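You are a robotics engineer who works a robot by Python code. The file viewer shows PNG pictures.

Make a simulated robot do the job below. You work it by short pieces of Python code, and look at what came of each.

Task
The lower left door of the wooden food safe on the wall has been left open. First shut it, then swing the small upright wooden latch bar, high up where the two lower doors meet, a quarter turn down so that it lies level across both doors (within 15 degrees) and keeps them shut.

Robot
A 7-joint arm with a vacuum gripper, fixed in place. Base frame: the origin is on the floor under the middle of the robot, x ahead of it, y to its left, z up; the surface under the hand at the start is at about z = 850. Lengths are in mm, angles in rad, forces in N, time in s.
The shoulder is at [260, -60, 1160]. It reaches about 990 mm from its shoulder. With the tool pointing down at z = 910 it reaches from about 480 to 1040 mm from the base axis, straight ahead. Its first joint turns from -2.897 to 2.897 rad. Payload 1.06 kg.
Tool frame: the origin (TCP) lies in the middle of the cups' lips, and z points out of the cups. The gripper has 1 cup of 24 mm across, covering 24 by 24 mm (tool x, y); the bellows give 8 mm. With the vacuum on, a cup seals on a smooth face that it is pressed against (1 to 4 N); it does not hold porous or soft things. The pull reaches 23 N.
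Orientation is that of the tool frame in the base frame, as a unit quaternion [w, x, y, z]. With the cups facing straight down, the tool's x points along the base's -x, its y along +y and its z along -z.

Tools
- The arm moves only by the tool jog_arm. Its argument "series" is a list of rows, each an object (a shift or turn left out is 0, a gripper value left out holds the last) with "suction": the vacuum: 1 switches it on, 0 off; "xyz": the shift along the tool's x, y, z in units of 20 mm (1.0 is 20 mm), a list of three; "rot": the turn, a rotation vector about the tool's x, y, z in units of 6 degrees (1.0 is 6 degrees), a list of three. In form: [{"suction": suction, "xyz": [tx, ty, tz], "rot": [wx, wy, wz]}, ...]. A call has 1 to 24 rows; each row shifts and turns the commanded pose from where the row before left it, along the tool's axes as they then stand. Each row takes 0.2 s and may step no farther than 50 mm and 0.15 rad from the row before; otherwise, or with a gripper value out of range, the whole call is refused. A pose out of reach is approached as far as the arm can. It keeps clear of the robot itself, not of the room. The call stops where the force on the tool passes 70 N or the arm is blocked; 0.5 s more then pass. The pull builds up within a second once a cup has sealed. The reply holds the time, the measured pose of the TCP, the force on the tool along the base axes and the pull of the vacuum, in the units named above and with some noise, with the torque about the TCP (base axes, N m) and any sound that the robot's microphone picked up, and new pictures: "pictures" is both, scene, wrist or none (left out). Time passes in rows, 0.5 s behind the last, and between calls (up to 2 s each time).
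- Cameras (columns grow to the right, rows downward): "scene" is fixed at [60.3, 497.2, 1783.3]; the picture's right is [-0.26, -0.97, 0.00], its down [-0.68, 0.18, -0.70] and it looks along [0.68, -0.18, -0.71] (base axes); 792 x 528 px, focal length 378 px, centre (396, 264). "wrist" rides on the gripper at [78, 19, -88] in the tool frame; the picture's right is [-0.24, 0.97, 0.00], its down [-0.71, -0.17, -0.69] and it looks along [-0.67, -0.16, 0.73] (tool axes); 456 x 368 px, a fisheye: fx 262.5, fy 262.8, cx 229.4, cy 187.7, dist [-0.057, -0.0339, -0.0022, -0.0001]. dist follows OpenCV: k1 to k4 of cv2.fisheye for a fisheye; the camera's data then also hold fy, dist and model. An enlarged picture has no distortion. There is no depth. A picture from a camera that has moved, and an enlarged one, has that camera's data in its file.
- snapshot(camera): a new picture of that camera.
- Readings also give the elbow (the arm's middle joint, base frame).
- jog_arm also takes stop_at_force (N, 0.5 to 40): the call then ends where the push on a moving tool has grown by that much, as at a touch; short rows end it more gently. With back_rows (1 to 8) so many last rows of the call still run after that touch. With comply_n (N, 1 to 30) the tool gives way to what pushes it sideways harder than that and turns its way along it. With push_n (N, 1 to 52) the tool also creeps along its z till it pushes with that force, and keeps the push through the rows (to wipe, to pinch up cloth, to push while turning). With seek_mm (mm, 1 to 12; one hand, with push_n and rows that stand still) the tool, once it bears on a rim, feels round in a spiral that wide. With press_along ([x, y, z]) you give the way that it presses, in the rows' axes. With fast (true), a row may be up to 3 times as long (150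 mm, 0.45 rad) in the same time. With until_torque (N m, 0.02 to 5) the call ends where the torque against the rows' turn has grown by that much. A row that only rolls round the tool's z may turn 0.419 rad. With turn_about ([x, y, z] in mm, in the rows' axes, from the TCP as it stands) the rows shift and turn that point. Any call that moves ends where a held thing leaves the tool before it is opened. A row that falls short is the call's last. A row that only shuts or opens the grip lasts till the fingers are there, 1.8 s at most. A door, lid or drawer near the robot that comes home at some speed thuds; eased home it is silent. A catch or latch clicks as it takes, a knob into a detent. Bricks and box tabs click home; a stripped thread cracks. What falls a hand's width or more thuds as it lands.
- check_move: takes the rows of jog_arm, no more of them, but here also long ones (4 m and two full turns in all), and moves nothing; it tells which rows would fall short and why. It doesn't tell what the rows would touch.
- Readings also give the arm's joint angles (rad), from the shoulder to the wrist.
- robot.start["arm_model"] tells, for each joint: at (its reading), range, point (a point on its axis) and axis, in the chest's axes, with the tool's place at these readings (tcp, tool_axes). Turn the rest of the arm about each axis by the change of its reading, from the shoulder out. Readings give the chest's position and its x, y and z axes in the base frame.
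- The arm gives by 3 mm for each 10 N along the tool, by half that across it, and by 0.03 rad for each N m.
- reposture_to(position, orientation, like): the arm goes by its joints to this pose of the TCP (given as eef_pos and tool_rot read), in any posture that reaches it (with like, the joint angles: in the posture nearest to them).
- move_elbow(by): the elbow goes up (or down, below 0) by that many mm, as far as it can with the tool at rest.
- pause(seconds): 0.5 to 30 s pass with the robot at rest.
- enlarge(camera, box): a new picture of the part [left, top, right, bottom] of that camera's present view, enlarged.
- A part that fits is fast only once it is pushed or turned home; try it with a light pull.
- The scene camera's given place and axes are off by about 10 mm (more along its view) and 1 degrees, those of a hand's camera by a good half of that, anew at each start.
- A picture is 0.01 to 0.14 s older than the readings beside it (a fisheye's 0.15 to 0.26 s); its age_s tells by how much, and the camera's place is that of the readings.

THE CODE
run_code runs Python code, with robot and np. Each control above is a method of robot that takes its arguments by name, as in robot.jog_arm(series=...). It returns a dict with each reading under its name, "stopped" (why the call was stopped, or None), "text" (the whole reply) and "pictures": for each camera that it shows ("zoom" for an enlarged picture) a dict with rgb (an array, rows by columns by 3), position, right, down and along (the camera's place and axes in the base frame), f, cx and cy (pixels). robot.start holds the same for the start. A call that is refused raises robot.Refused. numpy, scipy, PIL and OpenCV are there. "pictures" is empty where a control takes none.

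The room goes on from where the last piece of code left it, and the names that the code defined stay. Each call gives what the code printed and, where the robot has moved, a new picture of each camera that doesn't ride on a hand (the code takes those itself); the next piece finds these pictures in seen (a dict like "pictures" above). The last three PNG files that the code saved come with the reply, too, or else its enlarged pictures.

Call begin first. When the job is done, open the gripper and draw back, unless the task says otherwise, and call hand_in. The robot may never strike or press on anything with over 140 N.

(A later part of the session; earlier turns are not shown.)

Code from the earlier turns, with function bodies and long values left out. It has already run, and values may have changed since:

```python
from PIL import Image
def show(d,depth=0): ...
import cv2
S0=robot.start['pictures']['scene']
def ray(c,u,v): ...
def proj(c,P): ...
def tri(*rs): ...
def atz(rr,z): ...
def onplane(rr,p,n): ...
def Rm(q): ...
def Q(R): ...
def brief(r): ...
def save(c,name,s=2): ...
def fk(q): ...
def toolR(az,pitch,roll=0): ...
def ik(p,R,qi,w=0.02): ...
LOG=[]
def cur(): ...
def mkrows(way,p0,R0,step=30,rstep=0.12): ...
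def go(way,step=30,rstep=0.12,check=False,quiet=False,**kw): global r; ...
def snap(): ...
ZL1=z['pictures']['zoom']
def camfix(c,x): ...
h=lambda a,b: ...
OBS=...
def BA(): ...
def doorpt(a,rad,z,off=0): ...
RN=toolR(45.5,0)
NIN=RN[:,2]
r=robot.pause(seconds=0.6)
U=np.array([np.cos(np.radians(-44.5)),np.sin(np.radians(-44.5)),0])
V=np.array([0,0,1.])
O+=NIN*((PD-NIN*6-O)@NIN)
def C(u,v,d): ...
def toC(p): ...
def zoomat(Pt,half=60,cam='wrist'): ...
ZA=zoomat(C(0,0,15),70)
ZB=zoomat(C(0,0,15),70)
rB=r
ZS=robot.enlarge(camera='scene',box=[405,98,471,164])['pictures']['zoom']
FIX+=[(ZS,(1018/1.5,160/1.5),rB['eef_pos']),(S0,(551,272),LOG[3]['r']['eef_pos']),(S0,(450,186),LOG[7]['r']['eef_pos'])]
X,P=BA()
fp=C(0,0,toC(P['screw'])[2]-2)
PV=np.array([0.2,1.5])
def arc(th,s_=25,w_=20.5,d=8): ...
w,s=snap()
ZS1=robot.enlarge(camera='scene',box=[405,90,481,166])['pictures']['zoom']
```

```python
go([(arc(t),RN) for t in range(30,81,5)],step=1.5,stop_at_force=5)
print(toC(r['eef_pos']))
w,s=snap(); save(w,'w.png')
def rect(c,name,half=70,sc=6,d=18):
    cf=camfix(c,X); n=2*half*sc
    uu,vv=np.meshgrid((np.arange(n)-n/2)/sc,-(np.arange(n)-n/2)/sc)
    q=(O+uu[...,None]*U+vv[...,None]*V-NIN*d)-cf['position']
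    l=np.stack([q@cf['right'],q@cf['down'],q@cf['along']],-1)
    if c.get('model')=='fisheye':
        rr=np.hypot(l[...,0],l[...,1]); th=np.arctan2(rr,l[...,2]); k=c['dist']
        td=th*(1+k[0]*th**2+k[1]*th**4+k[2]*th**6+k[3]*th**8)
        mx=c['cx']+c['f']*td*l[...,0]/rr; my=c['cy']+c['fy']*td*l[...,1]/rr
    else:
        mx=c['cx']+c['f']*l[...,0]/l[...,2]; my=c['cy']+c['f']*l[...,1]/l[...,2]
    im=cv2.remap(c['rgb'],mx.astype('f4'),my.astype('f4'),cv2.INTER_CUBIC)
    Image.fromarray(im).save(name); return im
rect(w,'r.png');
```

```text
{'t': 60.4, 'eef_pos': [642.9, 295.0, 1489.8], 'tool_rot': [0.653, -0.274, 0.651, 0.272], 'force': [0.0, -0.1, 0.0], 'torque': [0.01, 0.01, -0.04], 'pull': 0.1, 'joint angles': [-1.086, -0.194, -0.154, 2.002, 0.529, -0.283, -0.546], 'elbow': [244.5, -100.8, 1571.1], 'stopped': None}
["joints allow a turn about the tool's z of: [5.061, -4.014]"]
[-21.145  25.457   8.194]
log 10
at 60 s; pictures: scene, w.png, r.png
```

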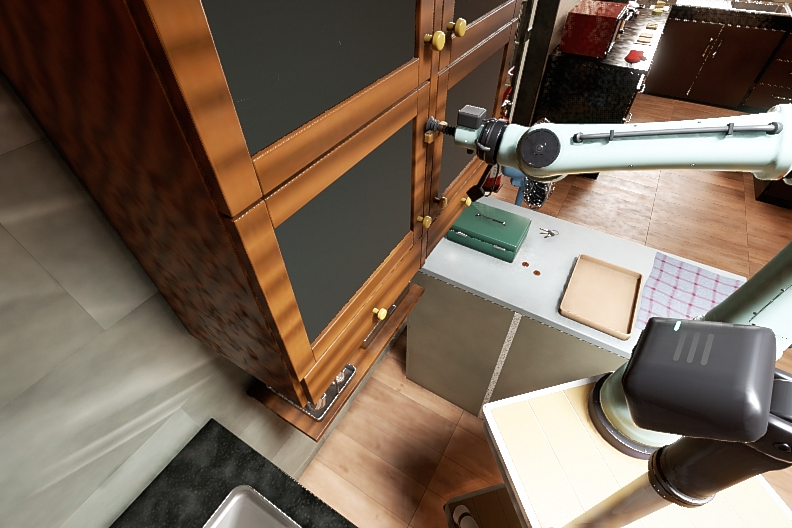

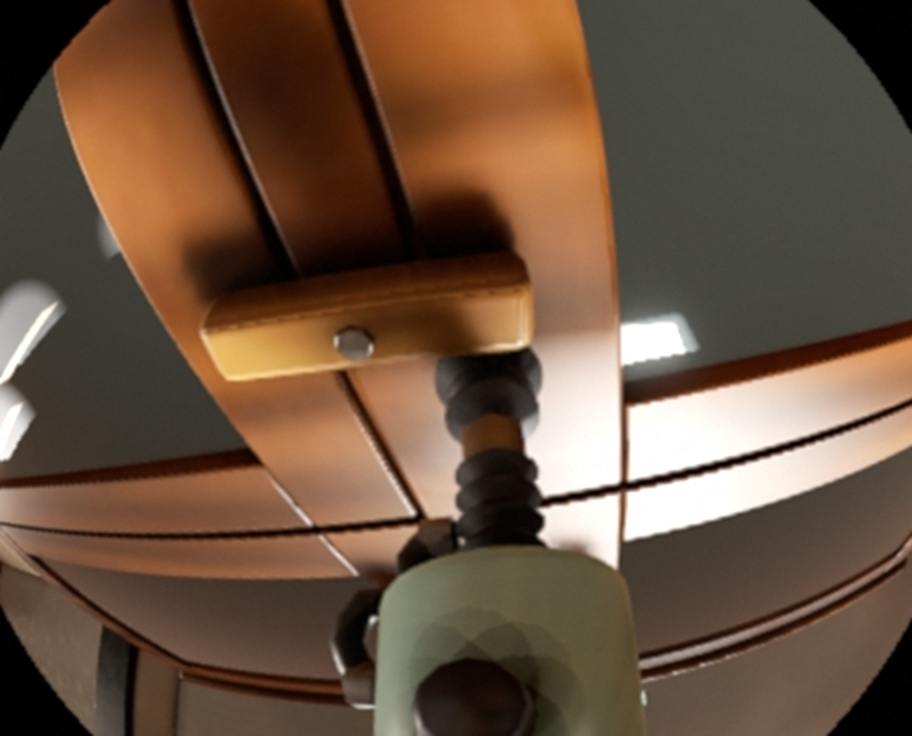

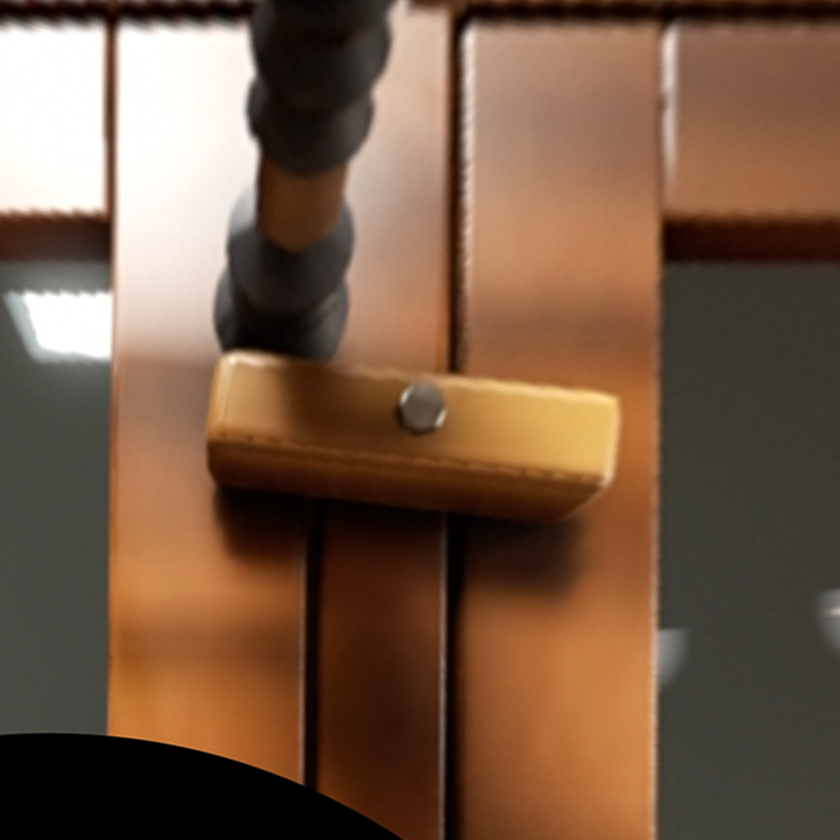

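```python
go([(arc(t),RN) for t in (83,85.5)],step=0.8,stop_at_force=4)
print(toC(r['eef_pos']))
p,_=cur()
go([(p+V*8,RN),(p+V*10-NIN*30,RN)],step=3,stop_at_force=4)
go([(C(15,55,70),RN)],step=10)
w,s=snap(); save(w,'w.png')
ZF=zoomat(C(0,0,15),85); rect(ZF,'r.png',half=60,sc=7)
ZS1=robot.enlarge(camera='scene',box=[380,60,490,240])['pictures']['zoom']; save(ZS1,'c.png',1.5)
```

```text
{'t': 61.4, 'eef_pos': [642.5, 296.1, 1488.0], 'tool_rot': [0.651, -0.271, 0.654, 0.274], 'force': [-0.8, 0.5, 0.7], 'torque': [0.02, 0.0, 0.01], 'pull': 0.0, 'joint angles': [-1.079, -0.194, -0.145, 2.0, 0.545, -0.278, -0.552], 'elbow': [244.6, -97.2, 1570.7], 'stopped': None}
["joints allow a turn about the tool's z of: [5.061, -4.014]"]
[-22.201  23.657   7.689]
{'t': 64.5, 'eef_pos': [621.3, 274.8, 1498.9], 'tool_rot': [0.653, -0.274, 0.651, 0.272], 'force': [0.4, 0.3, -0.1], 'torque': [-0.01, 0.02, 0.02], 'pull': 0.0, 'joint angles': [-1.0, -0.269, -0.072, 2.028, 0.623, -0.237, -0.632], 'elbow': [221.4, -124.6, 1571.6], 'stopped': None}
["joints allow a turn about the tool's z of: [5.236, -4.189]"]
{'t': 66.1, 'eef_pos': [625.9, 225.3, 1519.3], 'tool_rot': [0.65, -0.274, 0.653, 0.276], 'force': [-0.1, -0.2, 0.2], 'torque': [0.04, 0.01, -0.01], 'pull': 0.1, 'joint angles': [-1.031, -0.365, -0.175, 2.044, 0.541, -0.134, -0.595], 'elbow': [210.3, -159.5, 1557.3], 'stopped': None}
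["joints allow a turn about the tool's z of: [5.236, -4.189]"]
log 11
at 66 s; pictures: scene, w.png, r.png, c.png
```

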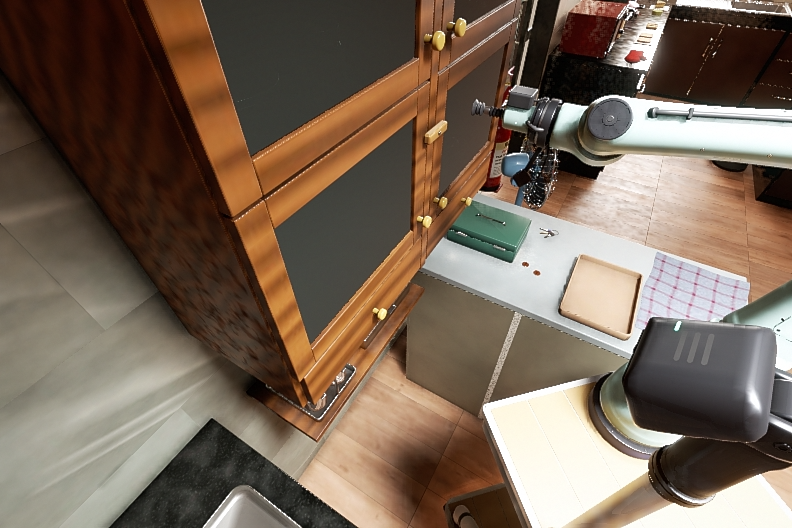

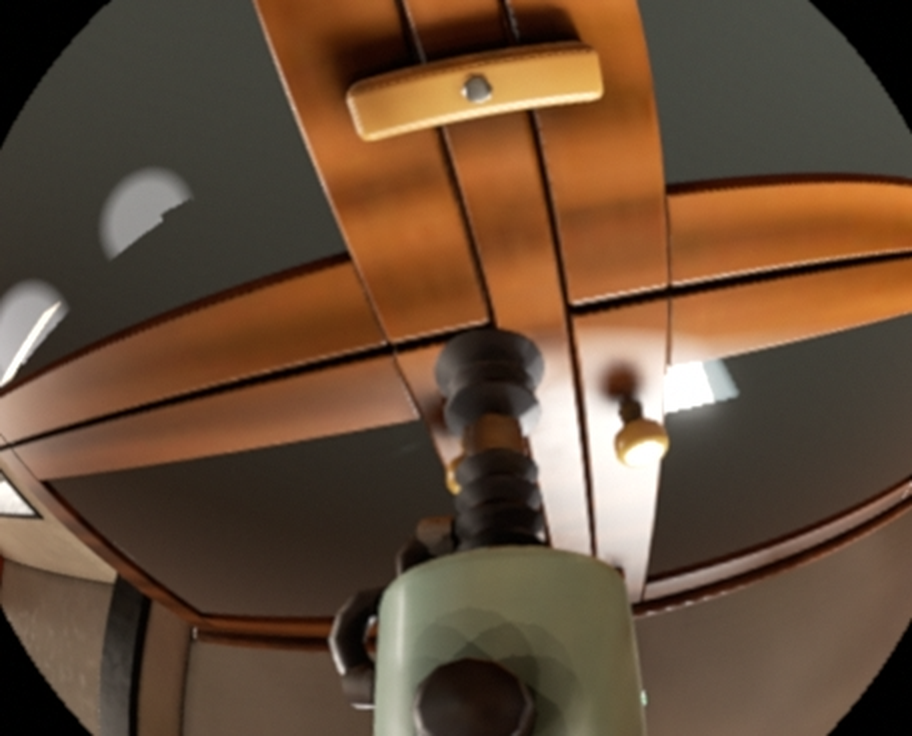

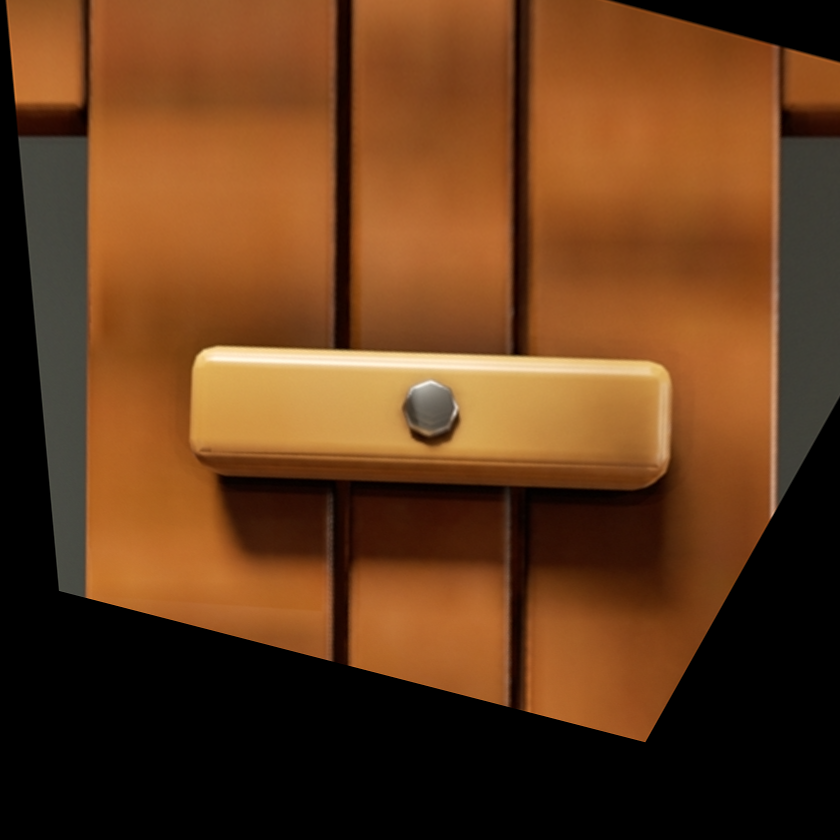

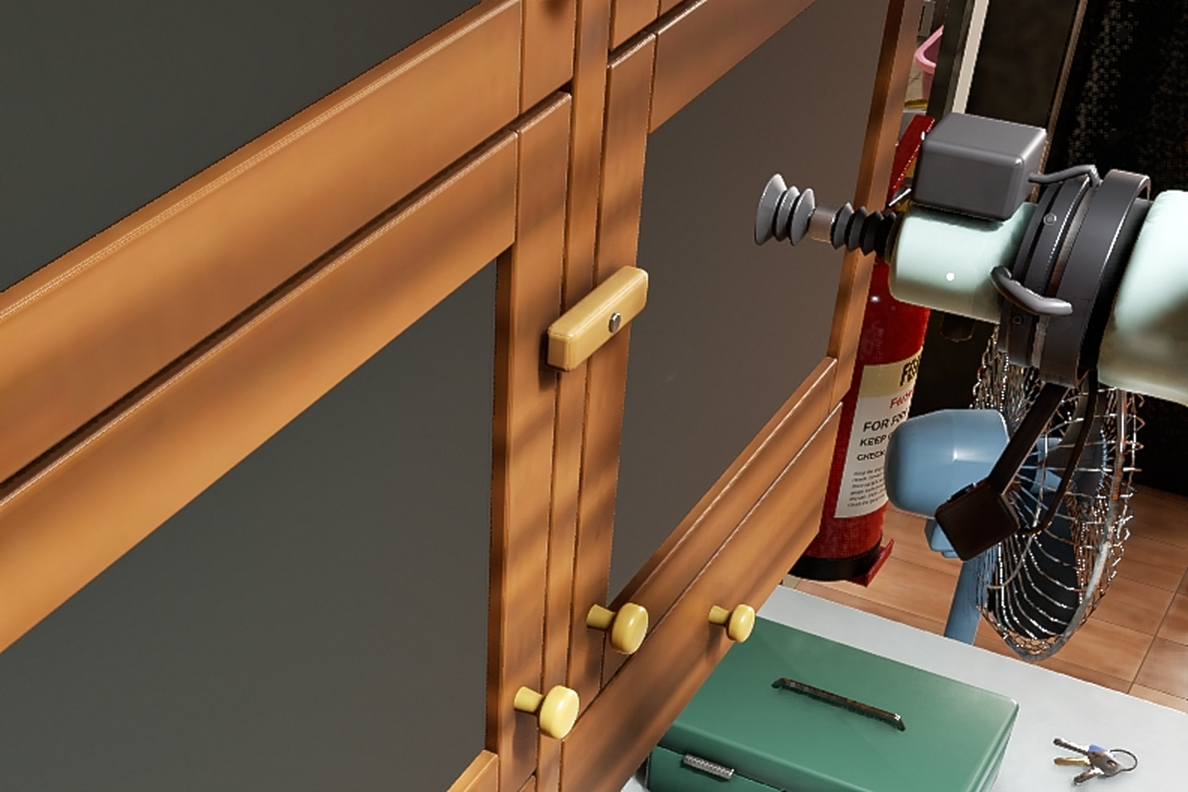

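```python
go([(C(40,20,200),toolR(42,15))],step=15,rstep=0.06)
r=robot.jog_arm(series=[{'suction':0}],pictures='none')
r=robot.pause(seconds=4); brief(r)
w,s=snap(); save(w,'w.png')
ZF=zoomat(C(0,0,15),50); rect(ZF,'r.png',half=60,sc=7);
```

```text
{'t': 68.6, 'eef_pos': [552.1, 115.5, 1485.1], 'tool_rot': [0.57, -0.285, 0.74, 0.216], 'force': [0.5, -0.3, 0.3], 'torque': [-0.01, -0.02, 0.01], 'pull': 0.0, 'joint angles': [-0.503, -0.641, 0.086, 2.171, 0.536, 0.337, -0.51], 'elbow': [70.9, -162.9, 1515.5], 'stopped': None}
["joints allow a turn about the tool's z of: [4.189, -4.189]"]
{'t': 72.9, 'eef_pos': [551.1, 115.3, 1484.4], 'tool_rot': [0.569, -0.286, 0.74, 0.217], 'force': [-0.4, -0.6, -0.2], 'torque': [0.0, -0.01, -0.02], 'pull': 0.0, 'joint angles': [-0.503, -0.642, 0.084, 2.173, 0.538, 0.339, -0.51], 'elbow': [68.3, -159.1, 1516.4], 'stopped': None}
['mean force: [0.03, -0.03, 0.1]']
log 12
at 73 s; pictures: scene, w.png, r.png
```

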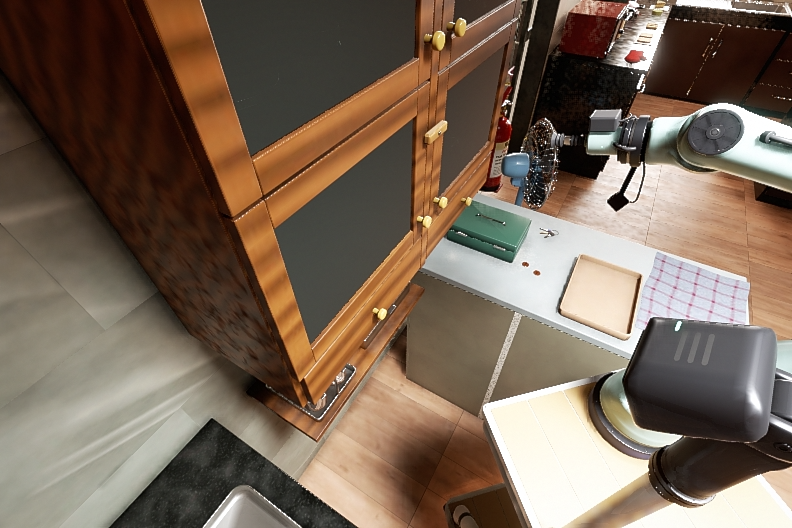

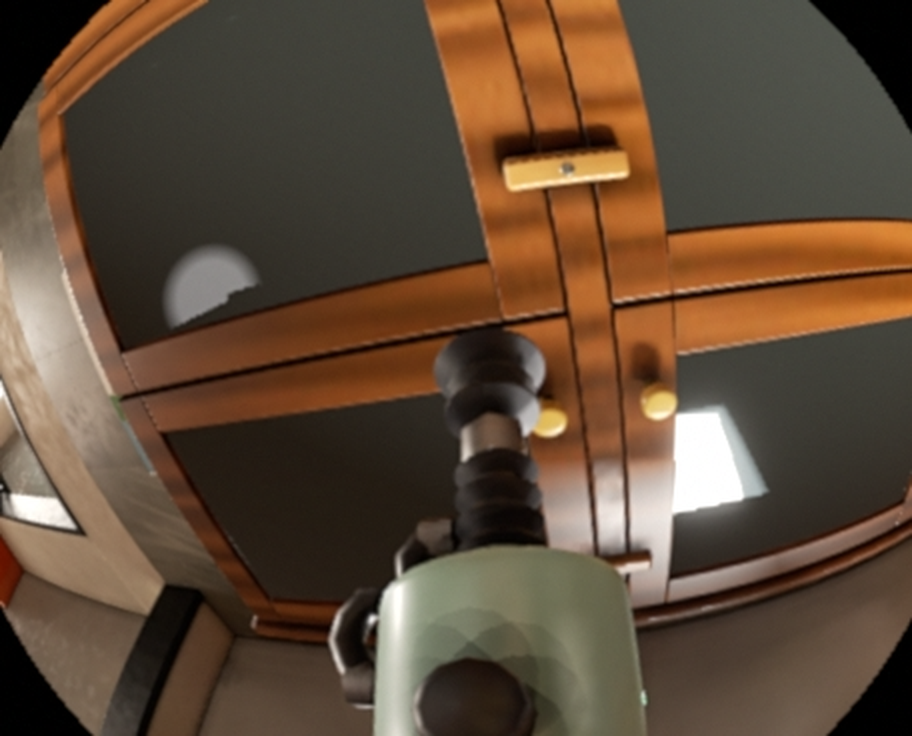

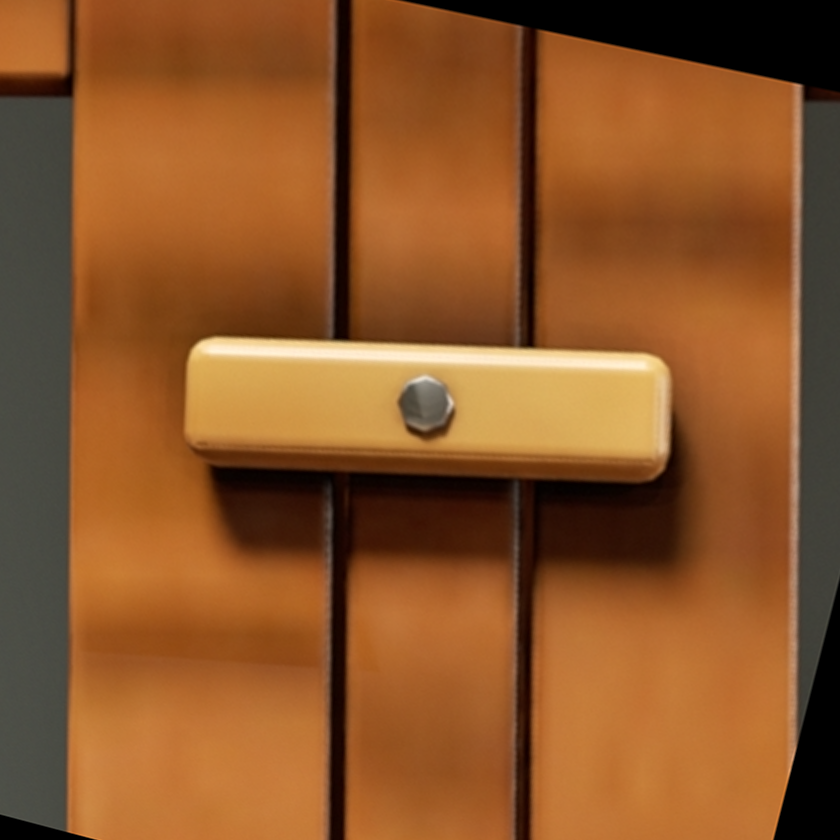

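Request:
hand_in()

```text
Handed in.
```

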